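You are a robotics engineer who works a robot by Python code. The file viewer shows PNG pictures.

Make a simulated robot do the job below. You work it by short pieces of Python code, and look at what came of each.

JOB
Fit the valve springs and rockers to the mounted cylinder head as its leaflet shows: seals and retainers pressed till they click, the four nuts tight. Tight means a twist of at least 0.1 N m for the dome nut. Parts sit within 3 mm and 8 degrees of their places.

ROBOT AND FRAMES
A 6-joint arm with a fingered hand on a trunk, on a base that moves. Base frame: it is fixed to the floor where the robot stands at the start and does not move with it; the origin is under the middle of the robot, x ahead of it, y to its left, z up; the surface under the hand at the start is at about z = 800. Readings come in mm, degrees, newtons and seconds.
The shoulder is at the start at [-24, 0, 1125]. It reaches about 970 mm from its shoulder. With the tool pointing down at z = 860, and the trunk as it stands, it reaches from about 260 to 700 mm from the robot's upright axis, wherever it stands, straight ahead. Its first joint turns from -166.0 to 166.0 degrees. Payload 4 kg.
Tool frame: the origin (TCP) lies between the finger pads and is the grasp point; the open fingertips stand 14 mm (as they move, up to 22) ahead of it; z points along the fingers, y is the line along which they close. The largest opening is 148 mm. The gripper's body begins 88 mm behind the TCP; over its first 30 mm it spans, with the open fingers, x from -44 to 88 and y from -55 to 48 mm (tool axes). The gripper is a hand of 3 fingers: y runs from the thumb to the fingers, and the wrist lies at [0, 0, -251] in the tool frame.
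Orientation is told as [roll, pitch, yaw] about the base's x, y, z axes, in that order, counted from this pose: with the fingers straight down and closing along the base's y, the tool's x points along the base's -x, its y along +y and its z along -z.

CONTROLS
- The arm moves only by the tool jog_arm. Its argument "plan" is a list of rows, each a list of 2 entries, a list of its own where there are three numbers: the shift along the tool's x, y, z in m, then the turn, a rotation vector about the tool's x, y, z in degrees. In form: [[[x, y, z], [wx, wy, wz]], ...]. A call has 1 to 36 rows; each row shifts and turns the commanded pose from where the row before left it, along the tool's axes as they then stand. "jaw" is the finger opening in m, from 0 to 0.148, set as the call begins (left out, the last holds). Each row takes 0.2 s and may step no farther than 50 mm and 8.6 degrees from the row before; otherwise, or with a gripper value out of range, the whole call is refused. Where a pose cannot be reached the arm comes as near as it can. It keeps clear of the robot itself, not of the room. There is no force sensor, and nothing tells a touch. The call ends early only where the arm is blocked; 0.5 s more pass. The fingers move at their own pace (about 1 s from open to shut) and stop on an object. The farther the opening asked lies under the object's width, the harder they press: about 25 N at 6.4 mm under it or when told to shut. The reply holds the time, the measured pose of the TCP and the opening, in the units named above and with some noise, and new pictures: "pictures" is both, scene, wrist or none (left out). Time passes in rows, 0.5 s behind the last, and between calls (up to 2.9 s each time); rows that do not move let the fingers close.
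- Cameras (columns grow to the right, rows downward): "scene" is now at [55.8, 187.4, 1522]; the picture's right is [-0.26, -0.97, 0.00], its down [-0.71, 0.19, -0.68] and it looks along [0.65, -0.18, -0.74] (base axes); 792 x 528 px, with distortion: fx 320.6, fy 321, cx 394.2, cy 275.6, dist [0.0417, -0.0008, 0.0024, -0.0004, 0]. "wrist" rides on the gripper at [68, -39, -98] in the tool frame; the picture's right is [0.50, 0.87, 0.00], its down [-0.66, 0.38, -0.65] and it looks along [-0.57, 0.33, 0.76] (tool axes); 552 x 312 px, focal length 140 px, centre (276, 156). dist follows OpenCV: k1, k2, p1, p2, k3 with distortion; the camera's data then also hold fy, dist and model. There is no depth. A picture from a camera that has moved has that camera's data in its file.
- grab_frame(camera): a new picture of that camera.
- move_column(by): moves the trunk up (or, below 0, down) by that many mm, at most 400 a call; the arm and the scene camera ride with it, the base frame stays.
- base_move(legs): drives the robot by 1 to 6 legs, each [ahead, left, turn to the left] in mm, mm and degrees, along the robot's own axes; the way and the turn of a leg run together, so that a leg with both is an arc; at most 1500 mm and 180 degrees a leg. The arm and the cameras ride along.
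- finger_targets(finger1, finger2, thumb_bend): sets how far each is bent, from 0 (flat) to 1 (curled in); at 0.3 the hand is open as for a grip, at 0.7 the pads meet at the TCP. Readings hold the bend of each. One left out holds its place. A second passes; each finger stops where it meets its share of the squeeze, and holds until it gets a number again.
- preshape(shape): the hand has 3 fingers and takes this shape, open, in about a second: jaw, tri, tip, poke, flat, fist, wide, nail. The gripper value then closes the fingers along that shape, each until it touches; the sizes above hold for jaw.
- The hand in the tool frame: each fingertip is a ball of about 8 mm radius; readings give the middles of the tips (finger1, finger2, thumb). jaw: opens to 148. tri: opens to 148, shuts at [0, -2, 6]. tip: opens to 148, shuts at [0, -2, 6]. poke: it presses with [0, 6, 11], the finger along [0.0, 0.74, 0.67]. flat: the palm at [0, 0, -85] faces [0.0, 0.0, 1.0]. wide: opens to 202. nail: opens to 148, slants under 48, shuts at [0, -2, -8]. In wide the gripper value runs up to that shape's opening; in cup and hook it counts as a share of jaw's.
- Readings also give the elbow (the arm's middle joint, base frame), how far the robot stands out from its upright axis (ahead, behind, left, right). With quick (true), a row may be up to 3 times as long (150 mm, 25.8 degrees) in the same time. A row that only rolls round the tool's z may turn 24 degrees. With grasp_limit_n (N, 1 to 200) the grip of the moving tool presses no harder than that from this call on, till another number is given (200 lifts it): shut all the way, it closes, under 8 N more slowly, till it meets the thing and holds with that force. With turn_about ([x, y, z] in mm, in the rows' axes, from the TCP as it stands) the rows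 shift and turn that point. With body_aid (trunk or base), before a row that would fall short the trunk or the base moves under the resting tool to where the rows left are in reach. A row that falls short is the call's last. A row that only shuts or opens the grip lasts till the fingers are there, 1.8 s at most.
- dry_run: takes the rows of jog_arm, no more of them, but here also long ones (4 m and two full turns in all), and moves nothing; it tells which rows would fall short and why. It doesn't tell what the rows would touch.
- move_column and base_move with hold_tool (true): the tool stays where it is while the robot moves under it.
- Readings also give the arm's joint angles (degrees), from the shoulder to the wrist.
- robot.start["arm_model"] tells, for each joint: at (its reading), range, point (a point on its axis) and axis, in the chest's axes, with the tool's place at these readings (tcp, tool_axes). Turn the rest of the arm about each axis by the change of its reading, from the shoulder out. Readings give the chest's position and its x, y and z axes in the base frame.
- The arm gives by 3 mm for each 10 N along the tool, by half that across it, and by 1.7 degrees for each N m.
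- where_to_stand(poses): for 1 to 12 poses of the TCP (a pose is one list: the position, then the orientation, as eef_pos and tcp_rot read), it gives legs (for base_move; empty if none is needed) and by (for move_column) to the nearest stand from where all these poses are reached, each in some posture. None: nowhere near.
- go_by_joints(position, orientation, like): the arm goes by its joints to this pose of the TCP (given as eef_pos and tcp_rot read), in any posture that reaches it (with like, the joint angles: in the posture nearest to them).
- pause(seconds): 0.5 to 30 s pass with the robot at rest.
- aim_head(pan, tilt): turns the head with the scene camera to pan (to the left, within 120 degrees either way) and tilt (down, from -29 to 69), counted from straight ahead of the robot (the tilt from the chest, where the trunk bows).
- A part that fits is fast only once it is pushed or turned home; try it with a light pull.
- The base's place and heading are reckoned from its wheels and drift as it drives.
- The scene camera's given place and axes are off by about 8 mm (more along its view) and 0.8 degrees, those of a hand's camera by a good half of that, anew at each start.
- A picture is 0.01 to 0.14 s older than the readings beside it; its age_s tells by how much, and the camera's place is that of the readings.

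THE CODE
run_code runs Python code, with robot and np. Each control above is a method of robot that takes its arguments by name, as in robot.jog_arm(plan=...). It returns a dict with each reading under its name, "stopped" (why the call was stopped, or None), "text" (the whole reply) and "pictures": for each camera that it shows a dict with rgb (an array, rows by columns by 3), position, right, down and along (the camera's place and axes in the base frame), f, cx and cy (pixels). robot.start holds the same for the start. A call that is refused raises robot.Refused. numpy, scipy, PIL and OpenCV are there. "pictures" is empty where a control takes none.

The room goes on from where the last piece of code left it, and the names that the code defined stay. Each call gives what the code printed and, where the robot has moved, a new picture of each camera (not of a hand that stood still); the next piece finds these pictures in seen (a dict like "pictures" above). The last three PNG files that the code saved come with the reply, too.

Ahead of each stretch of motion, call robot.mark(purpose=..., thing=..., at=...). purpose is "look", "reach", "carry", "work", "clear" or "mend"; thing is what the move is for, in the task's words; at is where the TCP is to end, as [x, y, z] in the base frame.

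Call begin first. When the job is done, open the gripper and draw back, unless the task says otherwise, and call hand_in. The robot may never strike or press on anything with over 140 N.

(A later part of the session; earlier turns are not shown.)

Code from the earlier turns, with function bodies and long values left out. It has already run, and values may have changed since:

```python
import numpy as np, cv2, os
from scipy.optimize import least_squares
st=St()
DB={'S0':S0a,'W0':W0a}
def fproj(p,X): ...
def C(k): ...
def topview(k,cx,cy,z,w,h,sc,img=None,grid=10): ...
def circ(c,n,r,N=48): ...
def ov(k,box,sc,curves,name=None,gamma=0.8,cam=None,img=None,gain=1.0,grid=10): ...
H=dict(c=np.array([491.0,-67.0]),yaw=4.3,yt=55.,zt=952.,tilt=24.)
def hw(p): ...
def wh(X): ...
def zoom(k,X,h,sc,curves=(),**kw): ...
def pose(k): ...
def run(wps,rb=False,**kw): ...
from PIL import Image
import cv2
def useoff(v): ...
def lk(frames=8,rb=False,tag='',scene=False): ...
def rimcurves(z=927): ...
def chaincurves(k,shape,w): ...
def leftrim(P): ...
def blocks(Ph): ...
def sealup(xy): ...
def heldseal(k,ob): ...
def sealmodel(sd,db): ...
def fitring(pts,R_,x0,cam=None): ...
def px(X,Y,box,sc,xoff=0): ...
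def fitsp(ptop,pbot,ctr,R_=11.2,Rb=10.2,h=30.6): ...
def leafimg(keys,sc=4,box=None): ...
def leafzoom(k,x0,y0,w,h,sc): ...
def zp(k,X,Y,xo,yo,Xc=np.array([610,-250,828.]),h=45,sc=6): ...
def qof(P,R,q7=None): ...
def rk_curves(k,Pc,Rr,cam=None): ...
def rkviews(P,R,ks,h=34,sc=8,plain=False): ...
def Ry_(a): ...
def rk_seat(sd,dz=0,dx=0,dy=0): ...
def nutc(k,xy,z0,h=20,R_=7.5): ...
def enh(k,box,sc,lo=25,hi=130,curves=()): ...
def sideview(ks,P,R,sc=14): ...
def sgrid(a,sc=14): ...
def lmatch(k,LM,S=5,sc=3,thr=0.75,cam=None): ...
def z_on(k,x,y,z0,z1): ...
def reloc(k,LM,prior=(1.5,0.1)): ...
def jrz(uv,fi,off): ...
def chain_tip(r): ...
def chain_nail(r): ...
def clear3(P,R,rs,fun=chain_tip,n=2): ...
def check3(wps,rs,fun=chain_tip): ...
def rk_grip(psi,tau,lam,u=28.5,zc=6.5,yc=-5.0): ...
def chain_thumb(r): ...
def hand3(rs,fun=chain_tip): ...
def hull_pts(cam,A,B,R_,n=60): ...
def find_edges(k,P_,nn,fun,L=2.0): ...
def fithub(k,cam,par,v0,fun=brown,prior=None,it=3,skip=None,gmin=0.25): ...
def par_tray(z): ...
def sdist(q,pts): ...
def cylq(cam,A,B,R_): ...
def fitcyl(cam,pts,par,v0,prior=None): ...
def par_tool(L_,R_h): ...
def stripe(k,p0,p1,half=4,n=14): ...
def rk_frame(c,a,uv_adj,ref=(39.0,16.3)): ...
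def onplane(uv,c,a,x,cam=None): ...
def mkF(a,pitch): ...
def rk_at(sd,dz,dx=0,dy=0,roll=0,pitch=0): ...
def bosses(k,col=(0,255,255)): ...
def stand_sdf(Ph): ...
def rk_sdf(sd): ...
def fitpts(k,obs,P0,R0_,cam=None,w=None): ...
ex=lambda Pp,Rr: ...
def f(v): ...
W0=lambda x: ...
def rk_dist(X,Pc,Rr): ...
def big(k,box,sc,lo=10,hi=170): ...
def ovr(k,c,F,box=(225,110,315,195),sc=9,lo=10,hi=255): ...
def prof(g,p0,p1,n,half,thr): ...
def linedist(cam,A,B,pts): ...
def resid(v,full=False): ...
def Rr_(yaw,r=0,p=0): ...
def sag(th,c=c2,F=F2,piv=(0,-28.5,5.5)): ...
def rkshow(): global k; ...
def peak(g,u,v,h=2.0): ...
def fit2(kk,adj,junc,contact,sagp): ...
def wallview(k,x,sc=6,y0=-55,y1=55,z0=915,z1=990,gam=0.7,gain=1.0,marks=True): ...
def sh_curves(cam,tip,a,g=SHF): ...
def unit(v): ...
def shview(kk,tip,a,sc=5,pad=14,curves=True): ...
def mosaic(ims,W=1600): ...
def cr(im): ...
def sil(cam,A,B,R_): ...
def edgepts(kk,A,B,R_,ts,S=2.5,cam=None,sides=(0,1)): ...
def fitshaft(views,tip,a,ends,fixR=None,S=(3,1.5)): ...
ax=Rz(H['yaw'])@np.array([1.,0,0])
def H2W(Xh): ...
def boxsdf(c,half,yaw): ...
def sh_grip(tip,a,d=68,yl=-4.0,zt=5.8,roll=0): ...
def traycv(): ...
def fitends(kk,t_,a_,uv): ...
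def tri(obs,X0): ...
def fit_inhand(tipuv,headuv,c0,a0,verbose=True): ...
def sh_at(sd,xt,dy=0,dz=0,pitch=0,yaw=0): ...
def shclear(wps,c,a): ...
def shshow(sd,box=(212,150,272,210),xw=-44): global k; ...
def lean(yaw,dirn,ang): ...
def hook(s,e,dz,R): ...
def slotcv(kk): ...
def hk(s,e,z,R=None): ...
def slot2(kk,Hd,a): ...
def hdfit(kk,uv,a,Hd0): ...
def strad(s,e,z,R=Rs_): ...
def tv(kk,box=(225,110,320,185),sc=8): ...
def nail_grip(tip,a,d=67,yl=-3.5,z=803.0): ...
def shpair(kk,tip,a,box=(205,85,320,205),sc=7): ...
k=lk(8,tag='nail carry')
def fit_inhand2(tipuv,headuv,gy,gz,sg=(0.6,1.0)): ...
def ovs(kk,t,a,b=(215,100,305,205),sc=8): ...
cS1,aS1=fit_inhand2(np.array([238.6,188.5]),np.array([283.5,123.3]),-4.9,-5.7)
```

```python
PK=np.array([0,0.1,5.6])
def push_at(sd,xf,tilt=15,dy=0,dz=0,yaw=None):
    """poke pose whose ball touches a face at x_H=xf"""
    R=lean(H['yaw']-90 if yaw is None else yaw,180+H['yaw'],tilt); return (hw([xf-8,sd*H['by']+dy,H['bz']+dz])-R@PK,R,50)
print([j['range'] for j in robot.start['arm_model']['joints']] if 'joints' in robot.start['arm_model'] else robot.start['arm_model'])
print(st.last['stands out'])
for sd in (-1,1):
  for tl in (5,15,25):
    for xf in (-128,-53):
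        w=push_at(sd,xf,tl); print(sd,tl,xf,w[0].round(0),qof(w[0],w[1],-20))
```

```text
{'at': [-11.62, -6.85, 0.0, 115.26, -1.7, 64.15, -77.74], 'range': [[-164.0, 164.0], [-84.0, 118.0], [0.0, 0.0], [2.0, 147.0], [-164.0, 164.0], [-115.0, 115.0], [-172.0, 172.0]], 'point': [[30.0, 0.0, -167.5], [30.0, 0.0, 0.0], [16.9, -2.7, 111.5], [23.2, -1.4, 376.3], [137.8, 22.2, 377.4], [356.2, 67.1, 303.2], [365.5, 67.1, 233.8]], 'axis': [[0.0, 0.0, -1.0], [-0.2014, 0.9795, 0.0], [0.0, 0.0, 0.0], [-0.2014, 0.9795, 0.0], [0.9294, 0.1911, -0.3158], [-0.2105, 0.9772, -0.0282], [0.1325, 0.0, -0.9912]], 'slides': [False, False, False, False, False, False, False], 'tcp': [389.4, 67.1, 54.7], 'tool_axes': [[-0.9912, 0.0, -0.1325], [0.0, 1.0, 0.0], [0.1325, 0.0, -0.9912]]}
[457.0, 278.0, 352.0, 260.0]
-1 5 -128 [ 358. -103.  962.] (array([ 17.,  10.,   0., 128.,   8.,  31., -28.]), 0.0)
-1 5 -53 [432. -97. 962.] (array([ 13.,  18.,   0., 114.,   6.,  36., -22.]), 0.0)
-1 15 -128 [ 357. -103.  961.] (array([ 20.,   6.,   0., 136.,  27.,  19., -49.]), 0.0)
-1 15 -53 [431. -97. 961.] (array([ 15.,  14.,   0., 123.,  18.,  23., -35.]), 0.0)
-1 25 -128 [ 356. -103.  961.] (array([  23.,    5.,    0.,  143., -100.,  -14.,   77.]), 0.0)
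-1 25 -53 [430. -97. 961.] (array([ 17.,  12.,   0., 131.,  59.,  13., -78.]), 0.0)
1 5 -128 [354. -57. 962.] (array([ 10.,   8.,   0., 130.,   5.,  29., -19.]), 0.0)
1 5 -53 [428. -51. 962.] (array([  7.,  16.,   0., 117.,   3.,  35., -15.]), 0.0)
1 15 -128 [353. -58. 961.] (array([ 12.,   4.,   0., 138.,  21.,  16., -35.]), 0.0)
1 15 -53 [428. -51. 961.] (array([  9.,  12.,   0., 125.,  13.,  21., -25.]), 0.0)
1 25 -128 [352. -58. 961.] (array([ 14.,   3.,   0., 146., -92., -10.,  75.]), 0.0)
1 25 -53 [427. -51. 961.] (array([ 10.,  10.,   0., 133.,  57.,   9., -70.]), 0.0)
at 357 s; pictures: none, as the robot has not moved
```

```python
robot.mark(purpose="reach", thing="shaft", at=[float(x) for x in push_at(-1,-123,12)[0]])
r=run([(st.P,st.R,50)],hold=2,jaw=0.019,grasp_limit_n=200)
P1=st.P.copy()
wps=[(P1+[-1,0,6],st.R,50),(P1+[-6,-1,18],st.R,50),(P1+[-18,-3,31],lean(-8,185,3),50),(P1+[-32,-5,37],lean(-30,185,5),50),(P1+[-42,-7,38],lean(-50,185,8),50)]
check3(wps,(17,17,17),chain_nail)
r=run(wps)
r=robot.preshape(shape='poke'); st.last=r; print(r['fingertips'],r['bend'],r['text'][:300])
k=lk(8,tag='poke',scene=True)
def insview(kk,sd,xt,box=None,sc=6):
    T_=hw([xt,sd*H['by'],H['bz']]); c=C(kk); uv=fproj(c,np.array([T_,T_-98*ax])); lo=np.maximum(uv.min(0)-22,0).astype(int); hi=(uv.max(0)+22).astype(int)
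    box=box or (lo[0],lo[1],hi[0],hi[1]); return np.hstack([ov(kk,box,sc,sh_curves(c,T_,ax)),ov(kk,box,sc,[],gamma=0.7)])
Image.fromarray(insview(k,-1,-23.4)).save('a.png')
```

```text
t 358.5 pos [403.7, -94.4, 950.7] rot [-0.1, -3.8, 5.0] w 18.4 stop None | err [ 1.16 -0.02  0.57] aerr [-0.1  -0.08  0.22] | q [13.4, 16.1, 0.0, 119.5, 5.2, 33.4, -112.5]
  tips [[15.1, 8.5, -7.6], [-15.0, 8.7, -8.1], [-0.4, -18.7, -7.9]] [0.71, 0.7, 0.58]
rows 5 min clear (5.3, 'wall', 'f1l1') at row 0
t 360.9 pos [362.3, -101.7, 987.0] rot [6.8, -4.8, -50.3] w 18.7 stop None | err [ 1.76 -0.32 -1.13] aerr [-0.02 -0.32 -0.02] | q [17.5, 5.7, 0.0, 128.6, 10.3, 31.1, -65.5]
  tips [[15.4, 9.3, -7.6], [-15.0, 8.7, -8.1], [-0.4, -18.7, -7.9]] [0.7, 0.7, 0.58]
[[15.4, 9.3, -29.6], [-14.5, 8.8, -31.0], [0.4, 3.5, 4.5]] [0.78, 0.78, 0.94] time_s: 362.5
eef_pos: [362.6, -101.8, 987.2]
tcp_rot: [6.7, -4.8, -50.3]
grip_width: 0.1
shape: poke
bend: [0.78, 0.78, 0.94]
fingertips: [[15.4, 9.3, -29.6], [-14.5, 8.8, -31.0], [0.4, 3.5, 4.5]]
joint angles: [17.5, 5.7, 0.0, 128.6, 10.3, 31.2, -65.7]
elbow: [95.1, -24.1, 1480.3]
trunk travel lef
  loc W197 [ 0.66  0.04 -0.19  0.01  0.03  0.02] n {'rim': 1, 'table': 99, 'leaf': 2} med 0.21 sd [0.22 0.3  0.3 ]
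  true [ 360.7  -101.17  987.08] true-cmd [ 0.17  0.2  -1.05] [-0.1  -0.2   0.06]
  raw offset [ 1.07 -3.15  0.95] poke
at 363 s; pictures: scene, wrist, a.png
```

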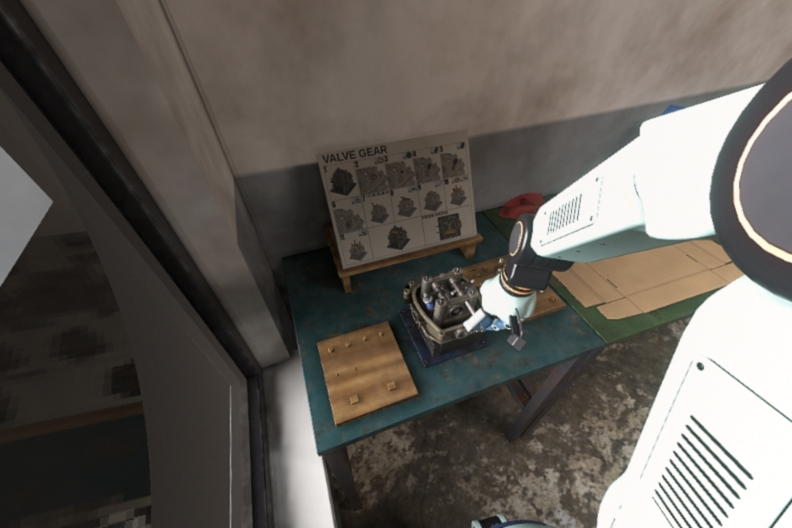

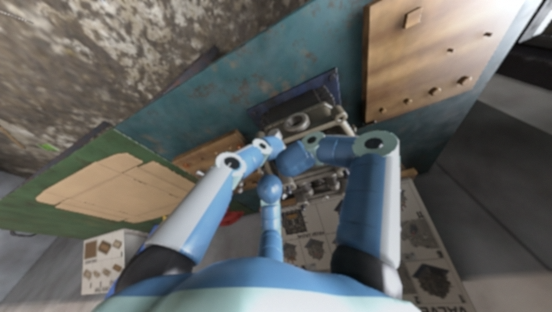

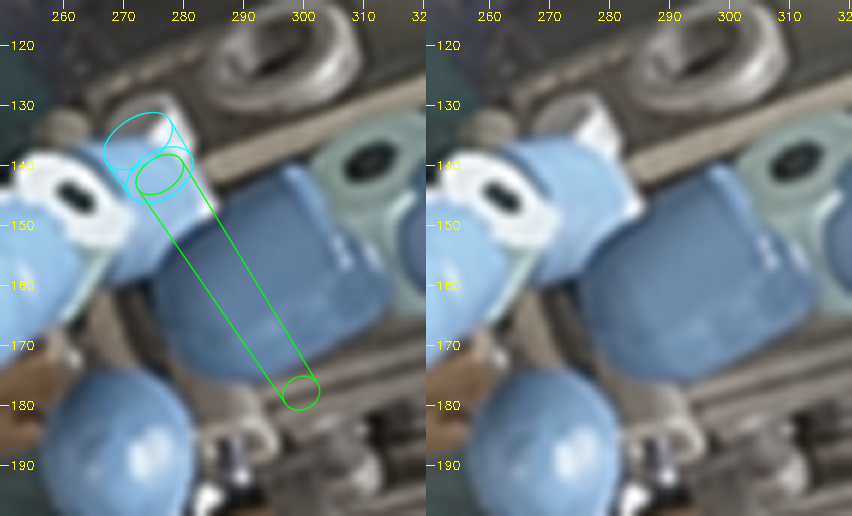

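```python
c=C(k)
def toprim(Hh): q=fproj(c,circ(hw(Hh),ax,7.0)); return q[q[:,1].argmin()]
o=least_squares(lambda v:toprim([-121.2,v[0],v[1]])-[276.3,128.0],[-22.8,953],diff_step=1e-4); print(o.x)
o=least_squares(lambda v:toprim([v[0],-22.8,v[1]])-[276.3,128.0],[-121,953],diff_step=1e-4); print(o.x)
def chain_poke(r):
    return np.array([[35,-92],[66,-53],[41,-29],[17.5,-30]]) if r>10 else np.array([[35,-92],[33.5,-41],[16,-12],[-3.5,4.8]])
PK=np.array([0.2,3.5,4.8])
for sd in (-1,1):
    for tl in (12,16):
        w=push_at(sd,-53.5,tl); print(sd,tl,clear3(w[0],w[1],(17,17,0),chain_poke,3))
```

```text
[-20.78 951.31]
[-115.65  943.56]
-1 12 [(8.0, 'wall', 'f2l2'), (9.2, 'tower', 'f2l2'), (11.5, 'stud', 'f1l2')]
-1 16 [(8.0, 'wall', 'f2l2'), (9.2, 'tower', 'f2l2'), (13.6, 'stud', 'f1l2')]
1 12 [(8.0, 'wall', 'f2l2'), (9.4, 'tower', 'f2l2'), (11.4, 'stud', 'f0l2')]
1 16 [(8.0, 'wall', 'f2l2'), (9.4, 'tower', 'f2l2'), (13.4, 'stud', 'f0l2')]
at 363 s; pictures: none, as the robot has not moved
```

```python
useoff((1.0,-3.0,1.5))
wps=[push_at(-1,-131,10,0,20,-62),push_at(-1,-133,11,0.5,8,-74),push_at(-1,-131,12,1,0,-84),push_at(-1,-127,12,1,-3)]
for w_ in wps: print(w_[0].round(1))
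r=run(wps)
k=lk(8,tag='behind head'); P,R=pose(k); print('ball',wh(P+R@PK))
Image.fromarray(insview(k,-1,-23.4)).save('a.png')
```

```text
[ 351.4 -105.   980.2]
[ 349.  -104.   968.1]
[ 350.7 -102.7  960. ]
[ 354.7 -102.3  957. ]
t 364.5 pos [357.6, -102.3, 955.4] rot [12.1, 0.1, -85.4] w 0.1 stop None | err [ 2.9   0.03 -1.57] aerr [ 0.11 -0.09 -0.22] | q [18.6, 7.8, 0.0, 133.9, 20.1, 20.9, -41.0]
  tips [[16.1, 9.8, -33.1], [-16.5, 10.0, -32.5], [0.0, -0.6, 5.3]] [0.78, 0.78, 0.9]
  loc W198 [ 0.86  0.32 -0.93  0.16  0.13 -0.07] n {'rim': 2, 'table': 49, 'leaf': 57} med 0.2 sd [0.13 0.19 0.32]
  true [ 355.71 -100.3   955.64] true-cmd [ 1.01  2.02 -1.33] [ 0.14 -0.11 -0.25]
  raw offset [ 2.01 -0.98  0.17] behind head
ball [-133.82  -19.88  951.68]
at 365 s; pictures: scene, wrist, a.png
```

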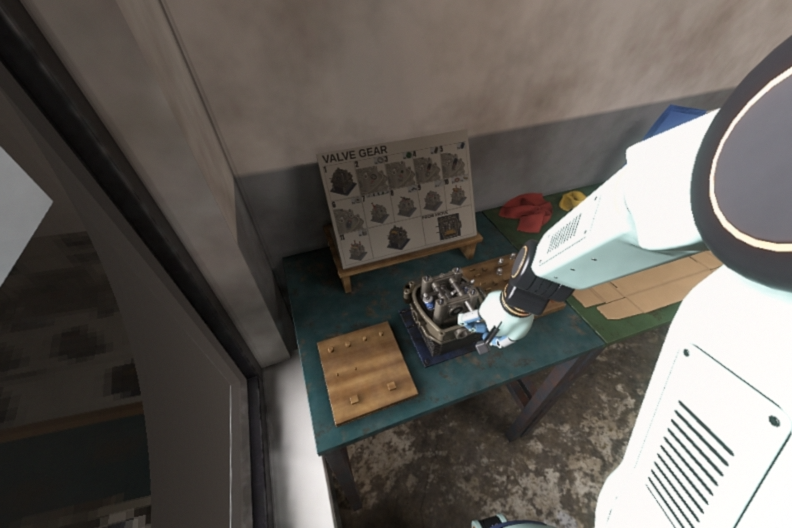

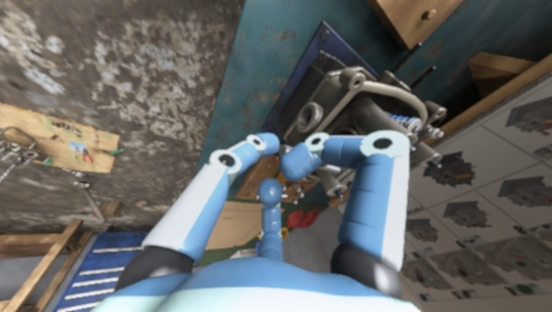

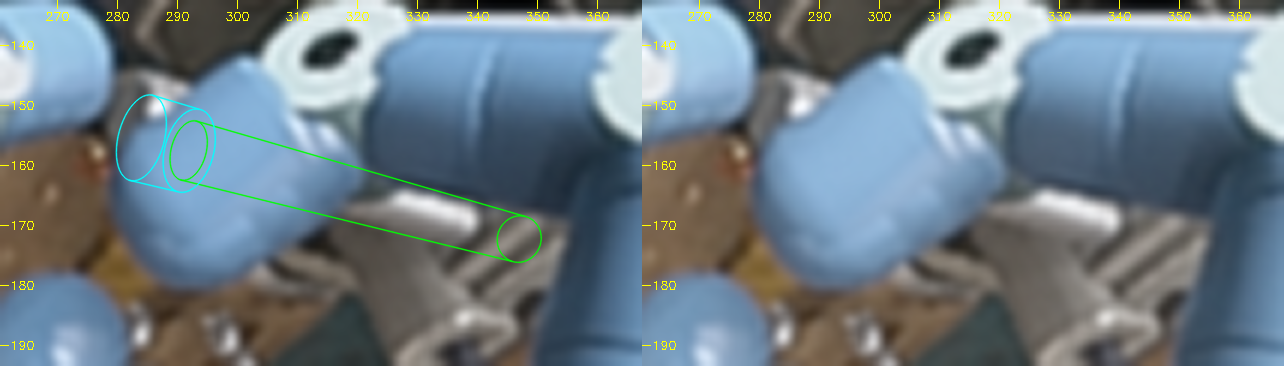

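```python
def toprimk(kk,Hh): q=fproj(C(kk),circ(hw(Hh),ax,7.0)); return q[q[:,1].argmin()]
o=least_squares(lambda v:np.r_[toprimk('W197',v)-[276.3,128.0],toprimk('W198',v)-[283.5,144.0],(v[0]+121.2)/2],[-121,-22,952],diff_step=1e-4); print(o.x,o.fun.round(1))
PK=np.array([0,-0.3,5.5]); print('ball',wh(P+R@PK))
useoff((1.8,-1.5,0.8))
robot.mark(purpose="work", thing="shaft", at=[float(x) for x in push_at(-1,-53.5,12)[0]])
r=run([push_at(-1,-123,12,1.2,-3.5),push_at(-1,-118,12,1.0,-3),push_at(-1,-112,12,0.7,-2),push_at(-1,-106,12,0.4,-1.3),push_at(-1,-100,12,0.2,-0.8)])
def pushshow(sd):
    global k
    k=lk(8,tag='push',scene=True); P,R=pose(k); tb_=np.array(DB[k]['state']['fingertips'][2]); b=wh(P+R@PK); print('ball',b,'thumb',tb_,'-> face at',b[0]+7.5, 'cmd',wh(st.P+st.R@PK))
    Image.fromarray(insview(k,sd,b[0]+7.5+97.8,(240,115,380,215),5)).save('a.png')
    ks='S'+k[1:]; T_=hw([b[0]+7.5+97.8,sd*H['by'],H['bz']])
    Image.fromarray(np.hstack([zoom(ks,hw([-25,sd*22.8,956]),26,15,sh_curves(C(ks),T_,ax)),zoom(ks,hw([-25,sd*22.8,956]),26,15,[],gamma=0.7)])).save('c.png')
pushshow(-1)
```

```text
[-122.31  -21.17  951.89] [-0.7 -0.3  0.8 -0.  -0.6]
ball [-137.39  -20.06  950.2 ]
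t 365.9 pos [386.6, -102.5, 959.6] rot [12.1, -0.1, -85.3] w 0.1 stop None | err [ 1.39 -2.15 -1.04] aerr [-0.09 -0.11 -0.12] | q [17.1, 10.2, 0.0, 128.4, 16.6, 23.6, -36.1]
  tips [[16.1, 9.8, -33.1], [-16.5, 10.0, -32.5], [0.0, -0.6, 5.3]] [0.78, 0.78, 0.9]
  loc W199 [ 0.58 -0.25 -0.4   0.08  0.12  0.08] n {'rim': 2, 'table': 50, 'leaf': 57} med 0.2 sd [0.14 0.2  0.26]
  true [ 385.58 -100.98  960.85] true-cmd [ 0.37 -0.63  0.21] [-0.06 -0.06 -0.05]
  raw offset [ 2.17 -2.13  1.01] push
ball [-107.68  -23.26  955.41] thumb [ 0.  -0.6  5.3] -> face at -100.18092092919696 cmd [-108.   -22.6  955.2]
at 366 s; pictures: scene, wrist, a.png, c.png
```

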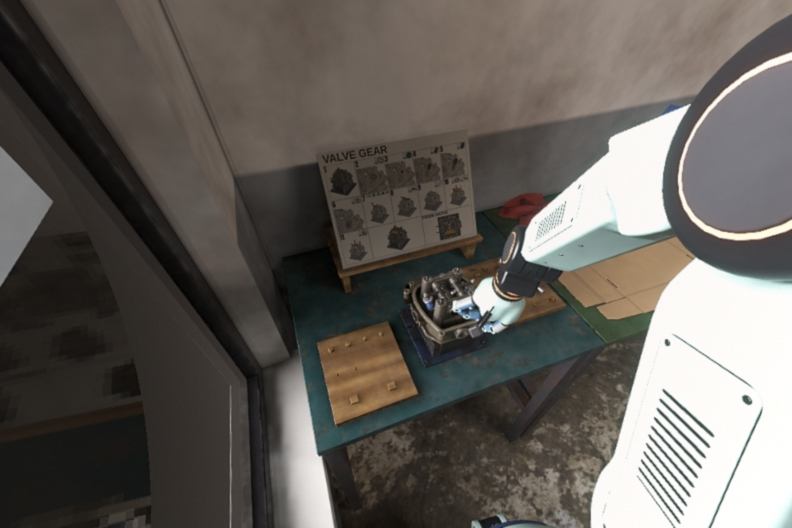

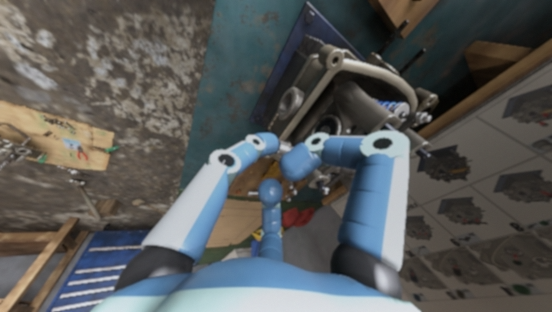

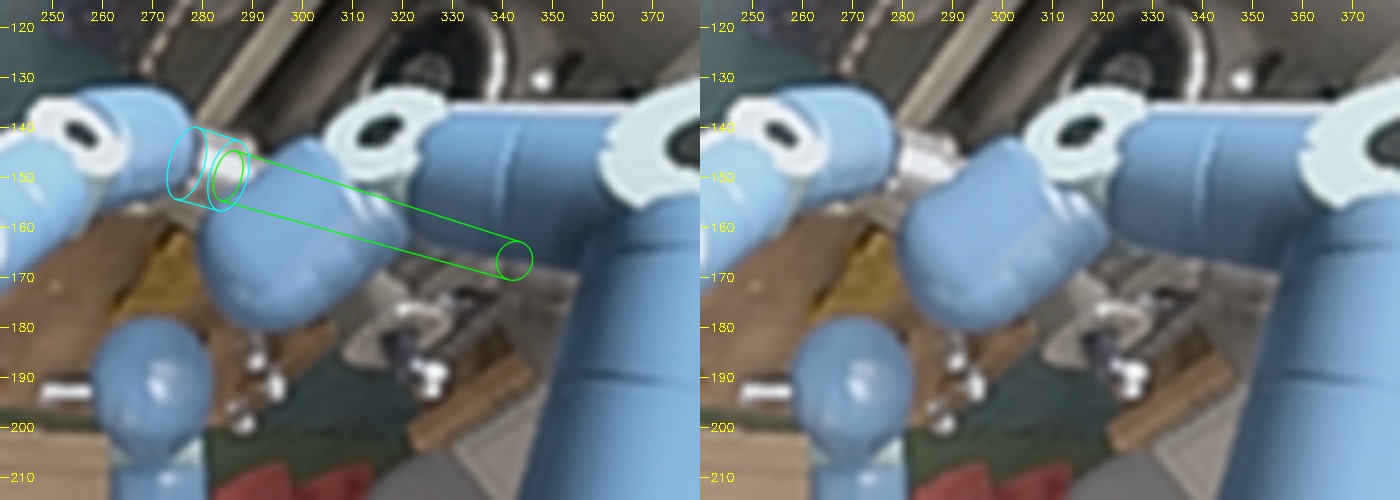

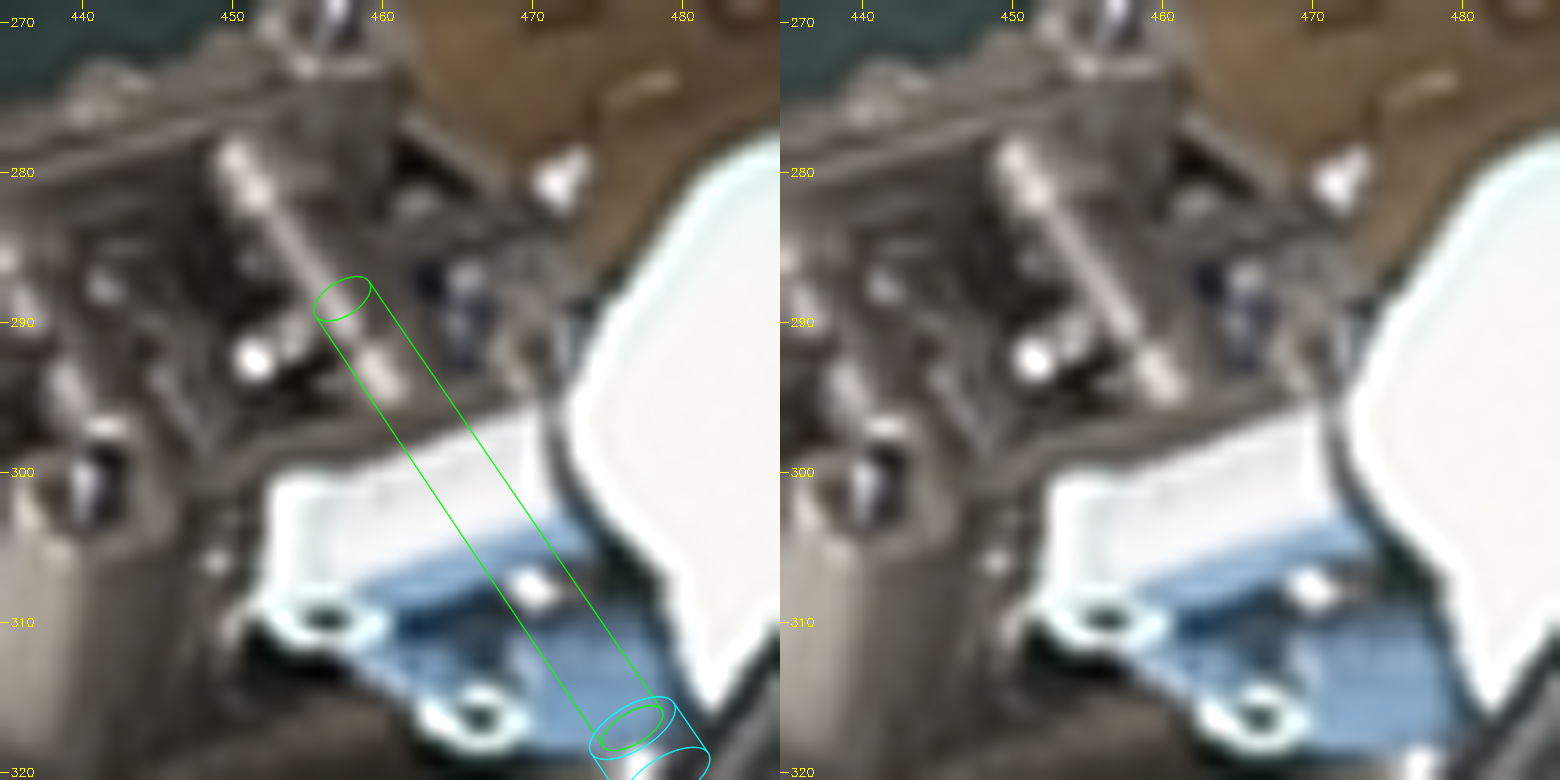

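```python
useoff((2.1,-2.3,1.1))
r=run([push_at(-1,-94,12,0.2,-0.5),push_at(-1,-88,12,0.2,-0.3),push_at(-1,-83,12,0.2,-0.2),push_at(-1,-78,12,0.2,-0.2),push_at(-1,-72,12,0.2,-0.2)])
pushshow(-1)
```

```text
t 367.4 pos [413.9, -99.1, 961.9] rot [12.1, -0.1, -85.3] w 0.1 stop None | err [ 0.79 -1.1   0.66] aerr [-0.09 -0.11 -0.12] | q [15.5, 12.8, 0.0, 123.8, 14.2, 25.3, -32.2]
  tips [[16.1, 9.8, -33.1], [-16.5, 10.0, -32.5], [-0.4, -0.7, 7.2]] [0.78, 0.78, 0.92]
  loc W200 [-0.82  0.16 -0.17  0.05  0.22  0.1 ] n {'rim': 2, 'table': 48, 'leaf': 50} med 0.22 sd [0.16 0.2  0.23]
  true [412.57 -97.58 961.89] true-cmd [-0.54  0.42  0.65] [-0.09 -0.04 -0.11]
  raw offset [ 1.56 -1.88  1.75] push
ball [-80.5  -22.15 956.45] thumb [-0.4 -0.7  7.2] -> face at -72.99903446442065 cmd [-80.  -22.6 955.8]
at 367 s; pictures: scene, wrist, a.png, c.png
```

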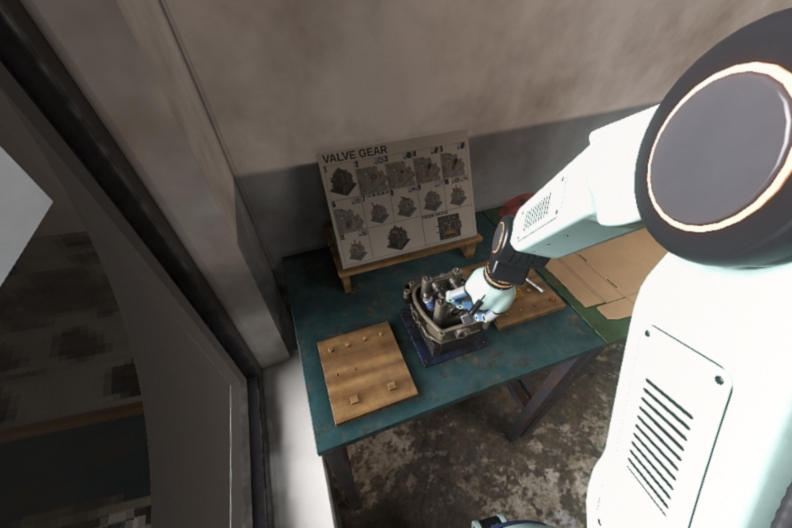

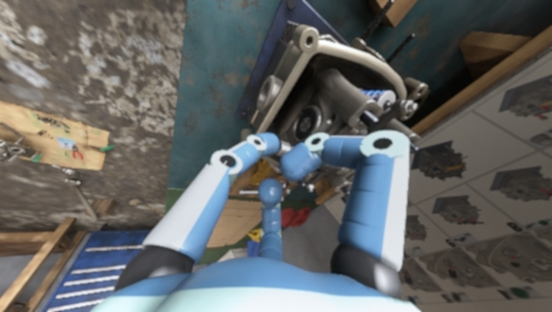

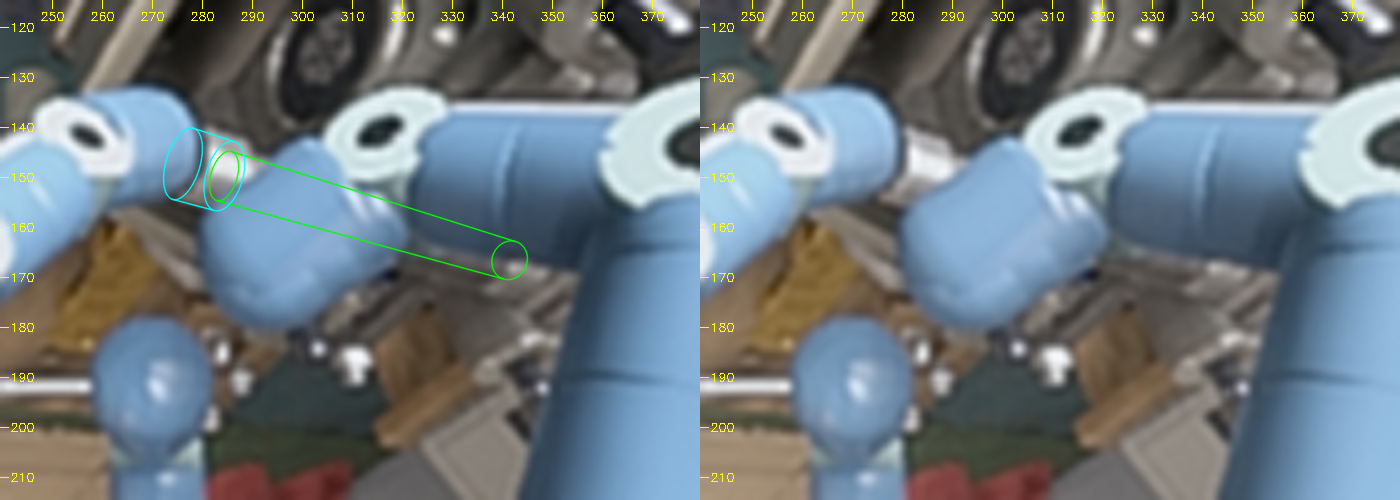

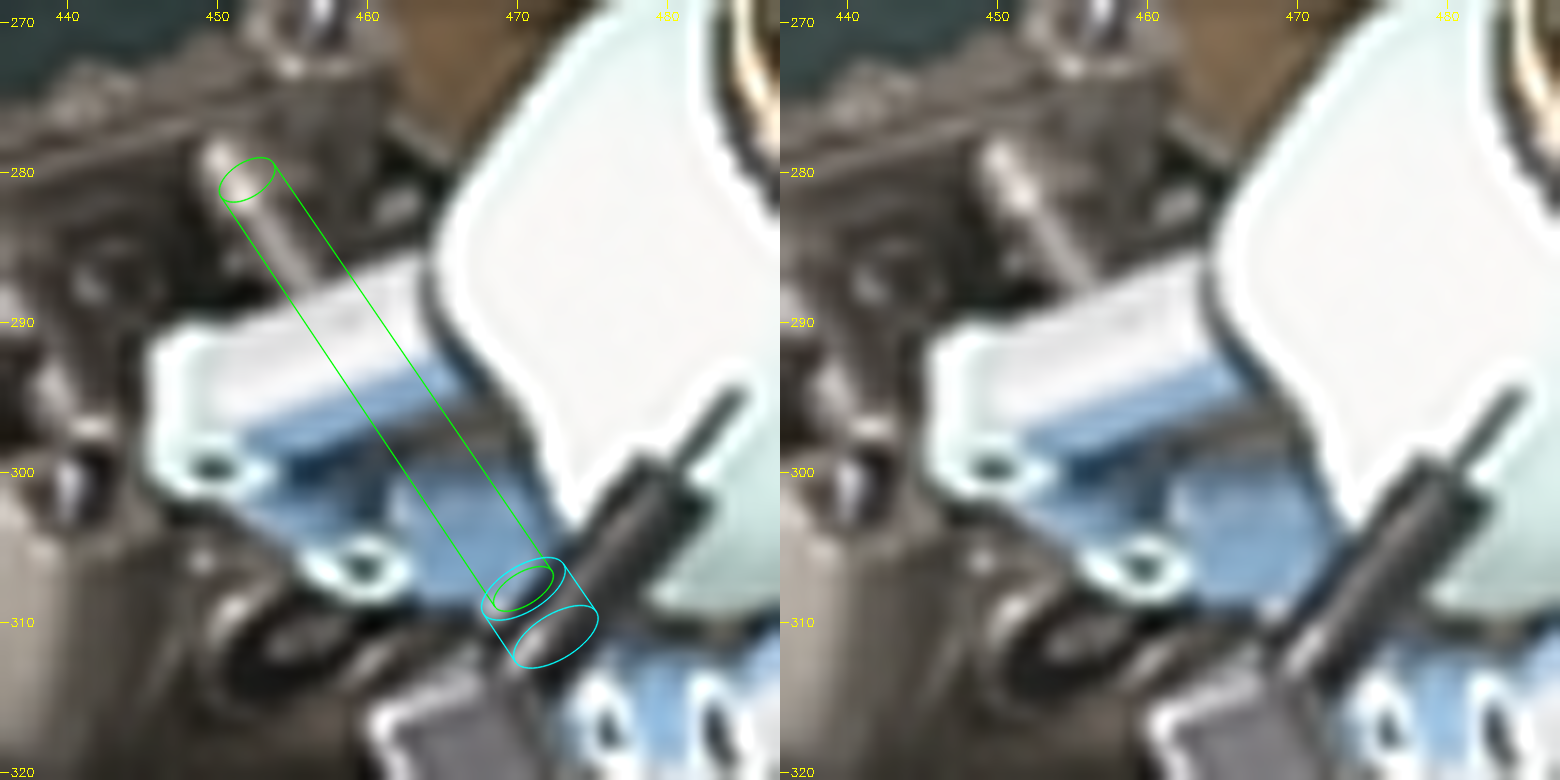

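```python
useoff((1.7,-2.0,1.7))
r=run([push_at(-1,-66,12,0.2,0),push_at(-1,-60,12,0.2,0),push_at(-1,-56,12,0.2,0),push_at(-1,-53.5,12,0.2,0)])
pushshow(-1)
Image.fromarray(np.hstack([ovr('W200',None,None,(240,120,320,175),9),ovr(k,None,None,(240,120,320,175),9)])).save('c.png')
```

```text
t 368.7 pos [431.4, -97.3, 960.7] rot [12.1, -0.1, -85.3] w 0.1 stop None | err [-0.15 -0.86 -0.74] aerr [-0.09 -0.11 -0.12] | q [14.6, 14.7, 0.0, 120.5, 12.9, 26.4, -30.0]
  tips [[16.1, 9.8, -33.1], [-16.5, 10.0, -32.5], [0.3, -1.6, 6.2]] [0.78, 0.78, 0.88]
  loc W201 [ 0.15 -0.39  0.02  0.02  0.13  0.08] n {'rim': 1, 'table': 45, 'leaf': 47} med 0.19 sd [0.18 0.21 0.22]
  true [430.38 -96.04 962.  ] true-cmd [-1.16  0.41  0.56] [-0.06 -0.09 -0.07]
  raw offset [ 0.54 -1.59  2.26] push
ball [-62.62 -22.1  956.56] thumb [ 0.3 -1.6  6.2] -> face at -55.117367738998496 cmd [-61.5 -22.6 956. ]
at 369 s; pictures: scene, wrist, a.png, c.png
```

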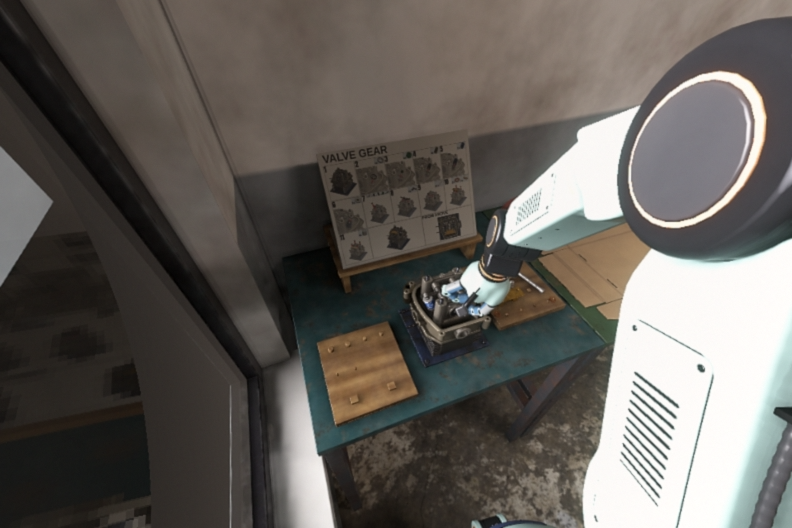

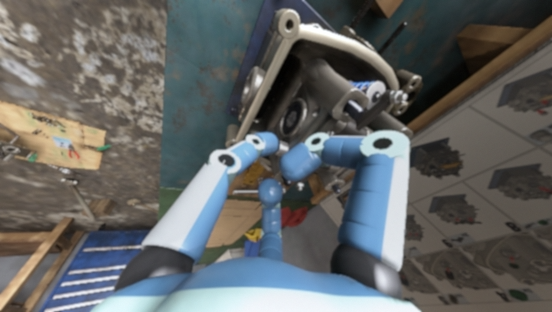

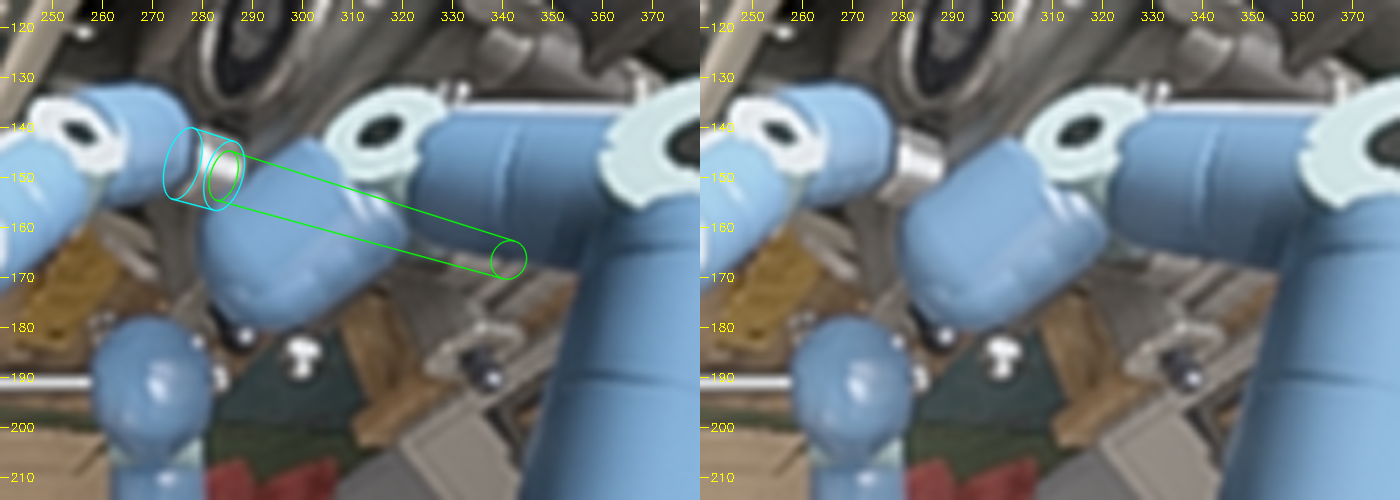

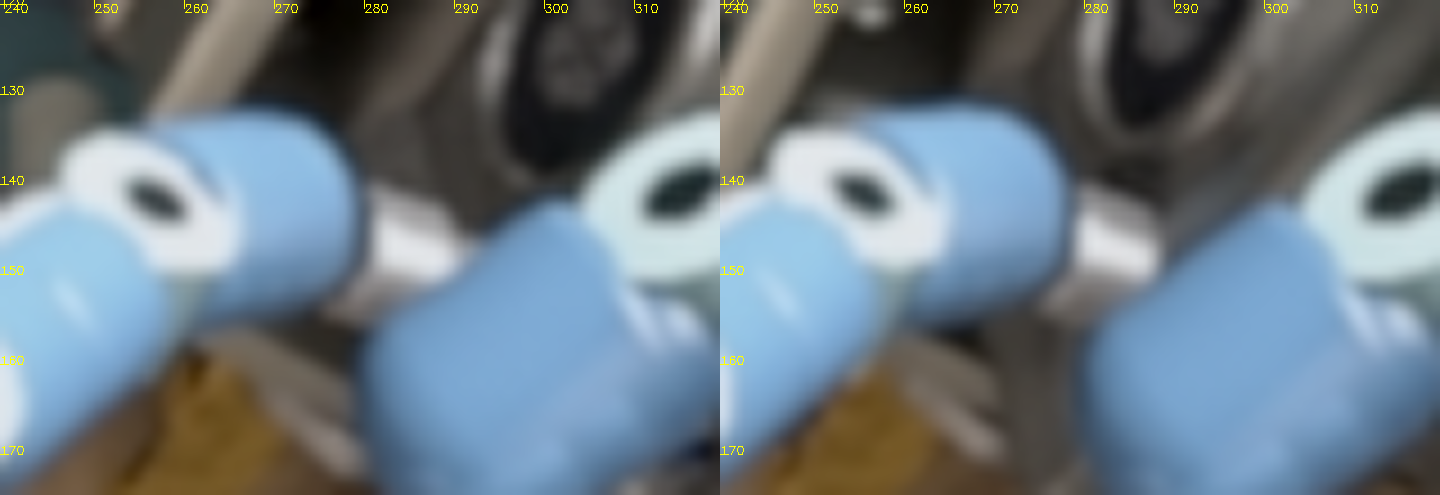

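```python
k0=k
r=run([push_at(-1,-51.5,12,0.2,0),push_at(-1,-50,12,0.2,0)])
pushshow(-1)
def sideview(kk,y,x0=-75,x1=-30,z0=940,z1=975,sc=16,gam=0.7):
    xs=np.arange(x0,x1,1/sc); zs=np.arange(z1,z0,-1/sc); X,Z_=np.meshgrid(xs,zs)
    Xw=H2W(np.stack([X,np.full(X.shape,y,float),Z_],-1).reshape(-1,3))
    uv=fproj(C(kk),Xw).astype(np.float32).reshape(*X.shape,2)
    im=cv2.remap(DB[kk]['f32'].astype(np.float32),uv[...,0],uv[...,1],cv2.INTER_CUBIC); im=(np.clip(im/255,0,1)**gam*255).astype(np.uint8).copy()
    for x in range(int(np.ceil(x0/5)*5),x1,5): cv2.line(im,(int((x-x0)*sc),0),(int((x-x0)*sc),14),(255,255,0)); cv2.putText(im,str(x),(int((x-x0)*sc)+2,12),0,0.4,(255,255,0))
    for z in range(int(np.ceil(z0/5)*5),z1,5): cv2.line(im,(0,int((z1-z)*sc)),(14,int((z1-z)*sc)),(255,255,0)); cv2.putText(im,str(z),(2,int((z1-z)*sc)-2),0,0.4,(255,255,0))
    return im
Image.fromarray(np.hstack([sideview(k0,-22.8),sideview(k,-22.8)])).save('c.png')
```

```text
t 369.5 pos [434.8, -97.7, 961.3] rot [12.0, -0.1, -85.3] w 0.1 stop None | err [-0.23 -1.55 -0.14] aerr [-0.1  -0.01 -0.12] | q [14.5, 15.0, 0.0, 120.0, 12.7, 26.7, -29.8]
  tips [[16.1, 9.8, -33.1], [-16.5, 10.0, -32.5], [-0.5, -1.1, 7.1]] [0.78, 0.78, 0.87]
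  loc W202 [ 0.04 -0.2  -0.08  0.12  0.06  0.  ] n {'rim': 1, 'table': 45, 'leaf': 47} med 0.21 sd [0.18 0.21 0.22]
  true [432.89 -95.63 961.94] true-cmd [-2.14  0.52  0.49] [-0.08 -0.02 -0.04]
  raw offset [-0.44 -1.48  2.19] push
ball [-60.09 -21.91 956.49] thumb [-0.5 -1.1  7.1] -> face at -52.59241410005501 cmd [-58.  -22.6 956. ]
at 369 s; pictures: scene, wrist, a.png, c.png
```

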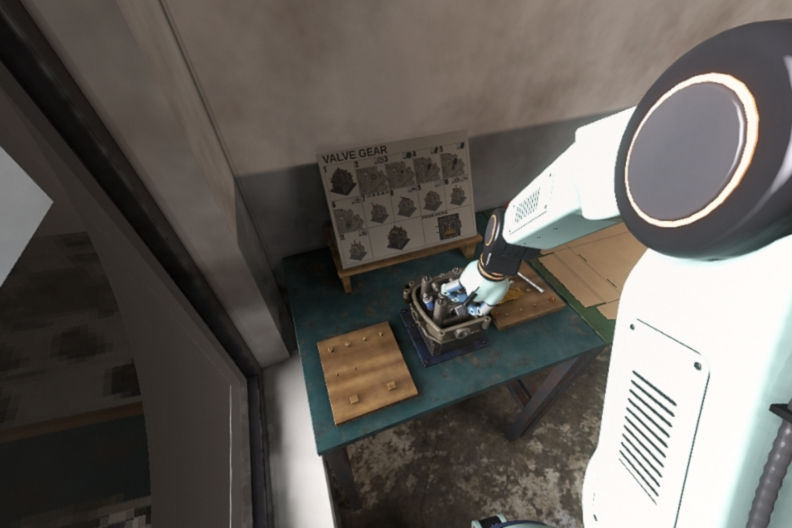

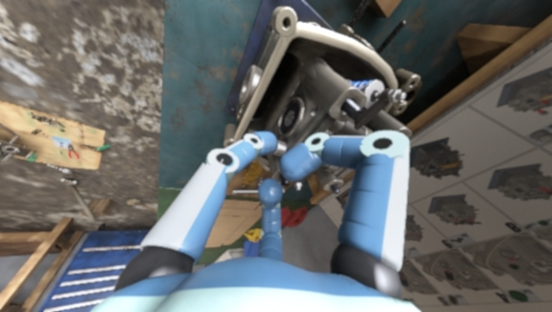

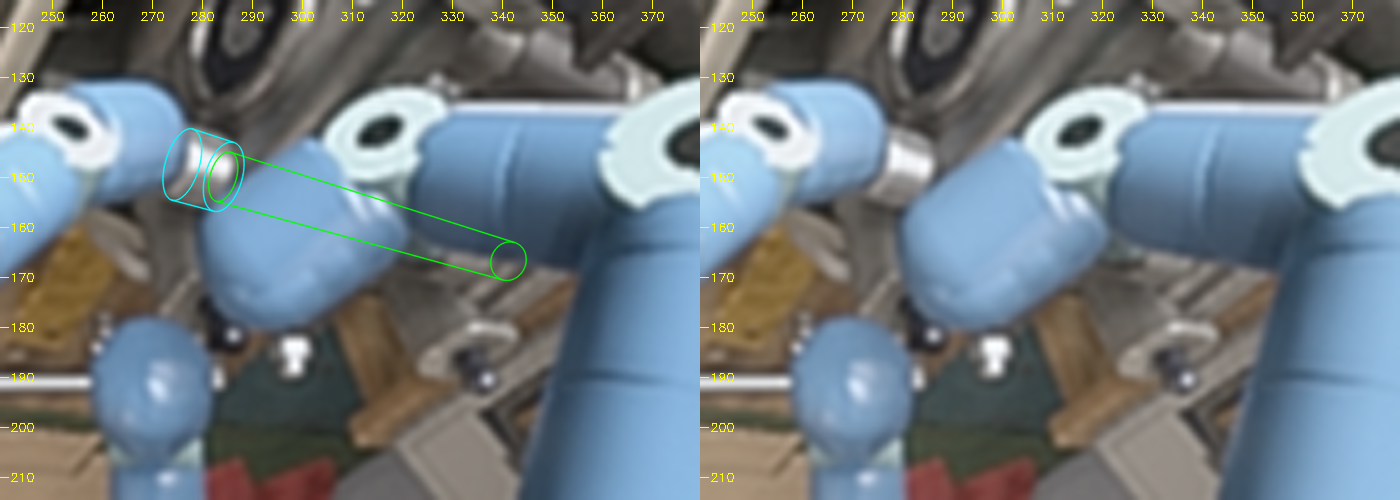

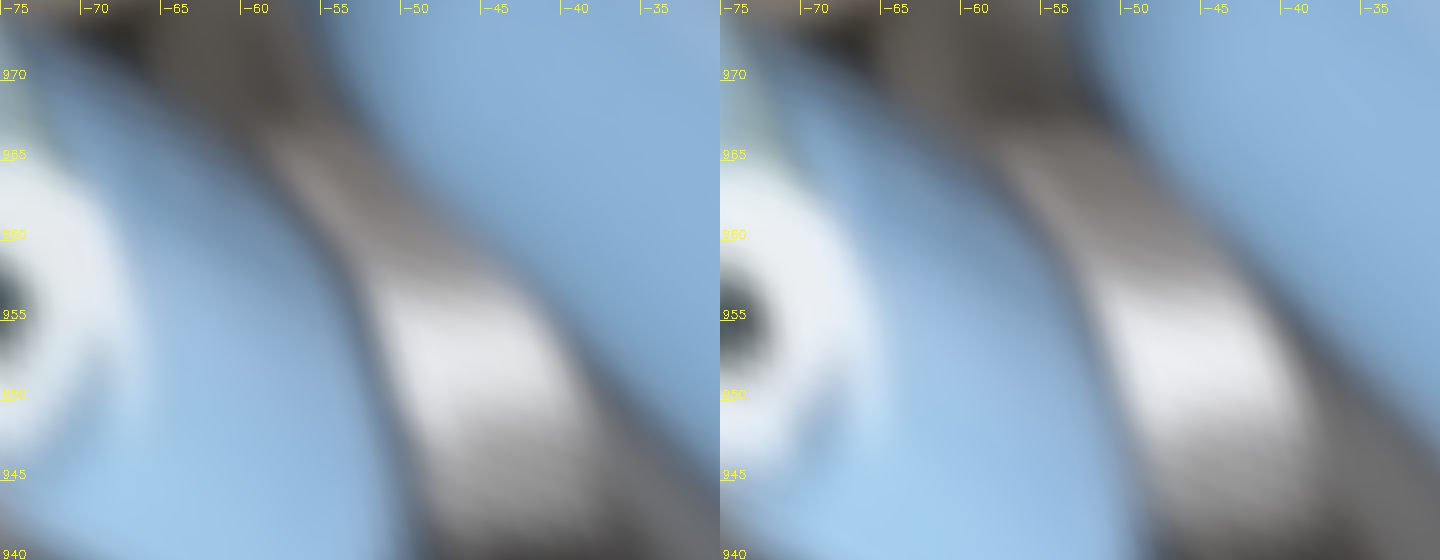

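```python
Tp=tri({'W168':(381.3,84.5),'W160':(360.5,74.),'W164':(371.3,116.),'W182':(90.3,123.3),'W177':(324,182.6),'W5':(152.8,73.5)},[600,-349,831])
def fit2sh(v):
    a=unit([np.cos(v[0]),np.sin(v[0]),v[1]]); S=Tp-88.3*a; E=Tp-97.8*a
    return np.r_[fproj(C('W168'),S[None])[0]-[491,116.8],fproj(C('W160'),S[None])[0]-[447,93.5],fproj(C('W182'),E[None])[0]-[52.5,63.3],fproj(C('W164'),S[None])[0]-[430.5,148.5]]
o=least_squares(fit2sh,[0.35,0.03]); a2=unit([np.cos(o.x[0]),np.sin(o.x[0]),o.x[1]]); tip2=Tp.copy(); print(np.degrees(o.x[0]),a2,tip2-97.8*a2,o.fun.round(1))
Image.fromarray(mosaic([shview(kk,tip2,a2) for kk in ('W168','W160','W164','W182','W193','W178','W5')])).save('a.png')
Image.fromarray(np.hstack([topview('W168',540,-365,825.7,140,110,6),topview('W193',540,-365,825.7,140,110,6)])).save('b.png')
```

```text
[ 600.9 -349.3  832.1] [-0.6  0.9 -0.8 -0.1 -0.7 -0.3 -2.3 -1.6 -1.2  0.9 -0.6  0.6]
20.67692733714886 [0.93 0.35 0.05] [ 509.53 -383.81  827.39] [-1.2  0.9 -0.1 -0.3 -4.9 -4.6 -3.3 -0.3]
at 369 s; pictures: a.png, b.png
```

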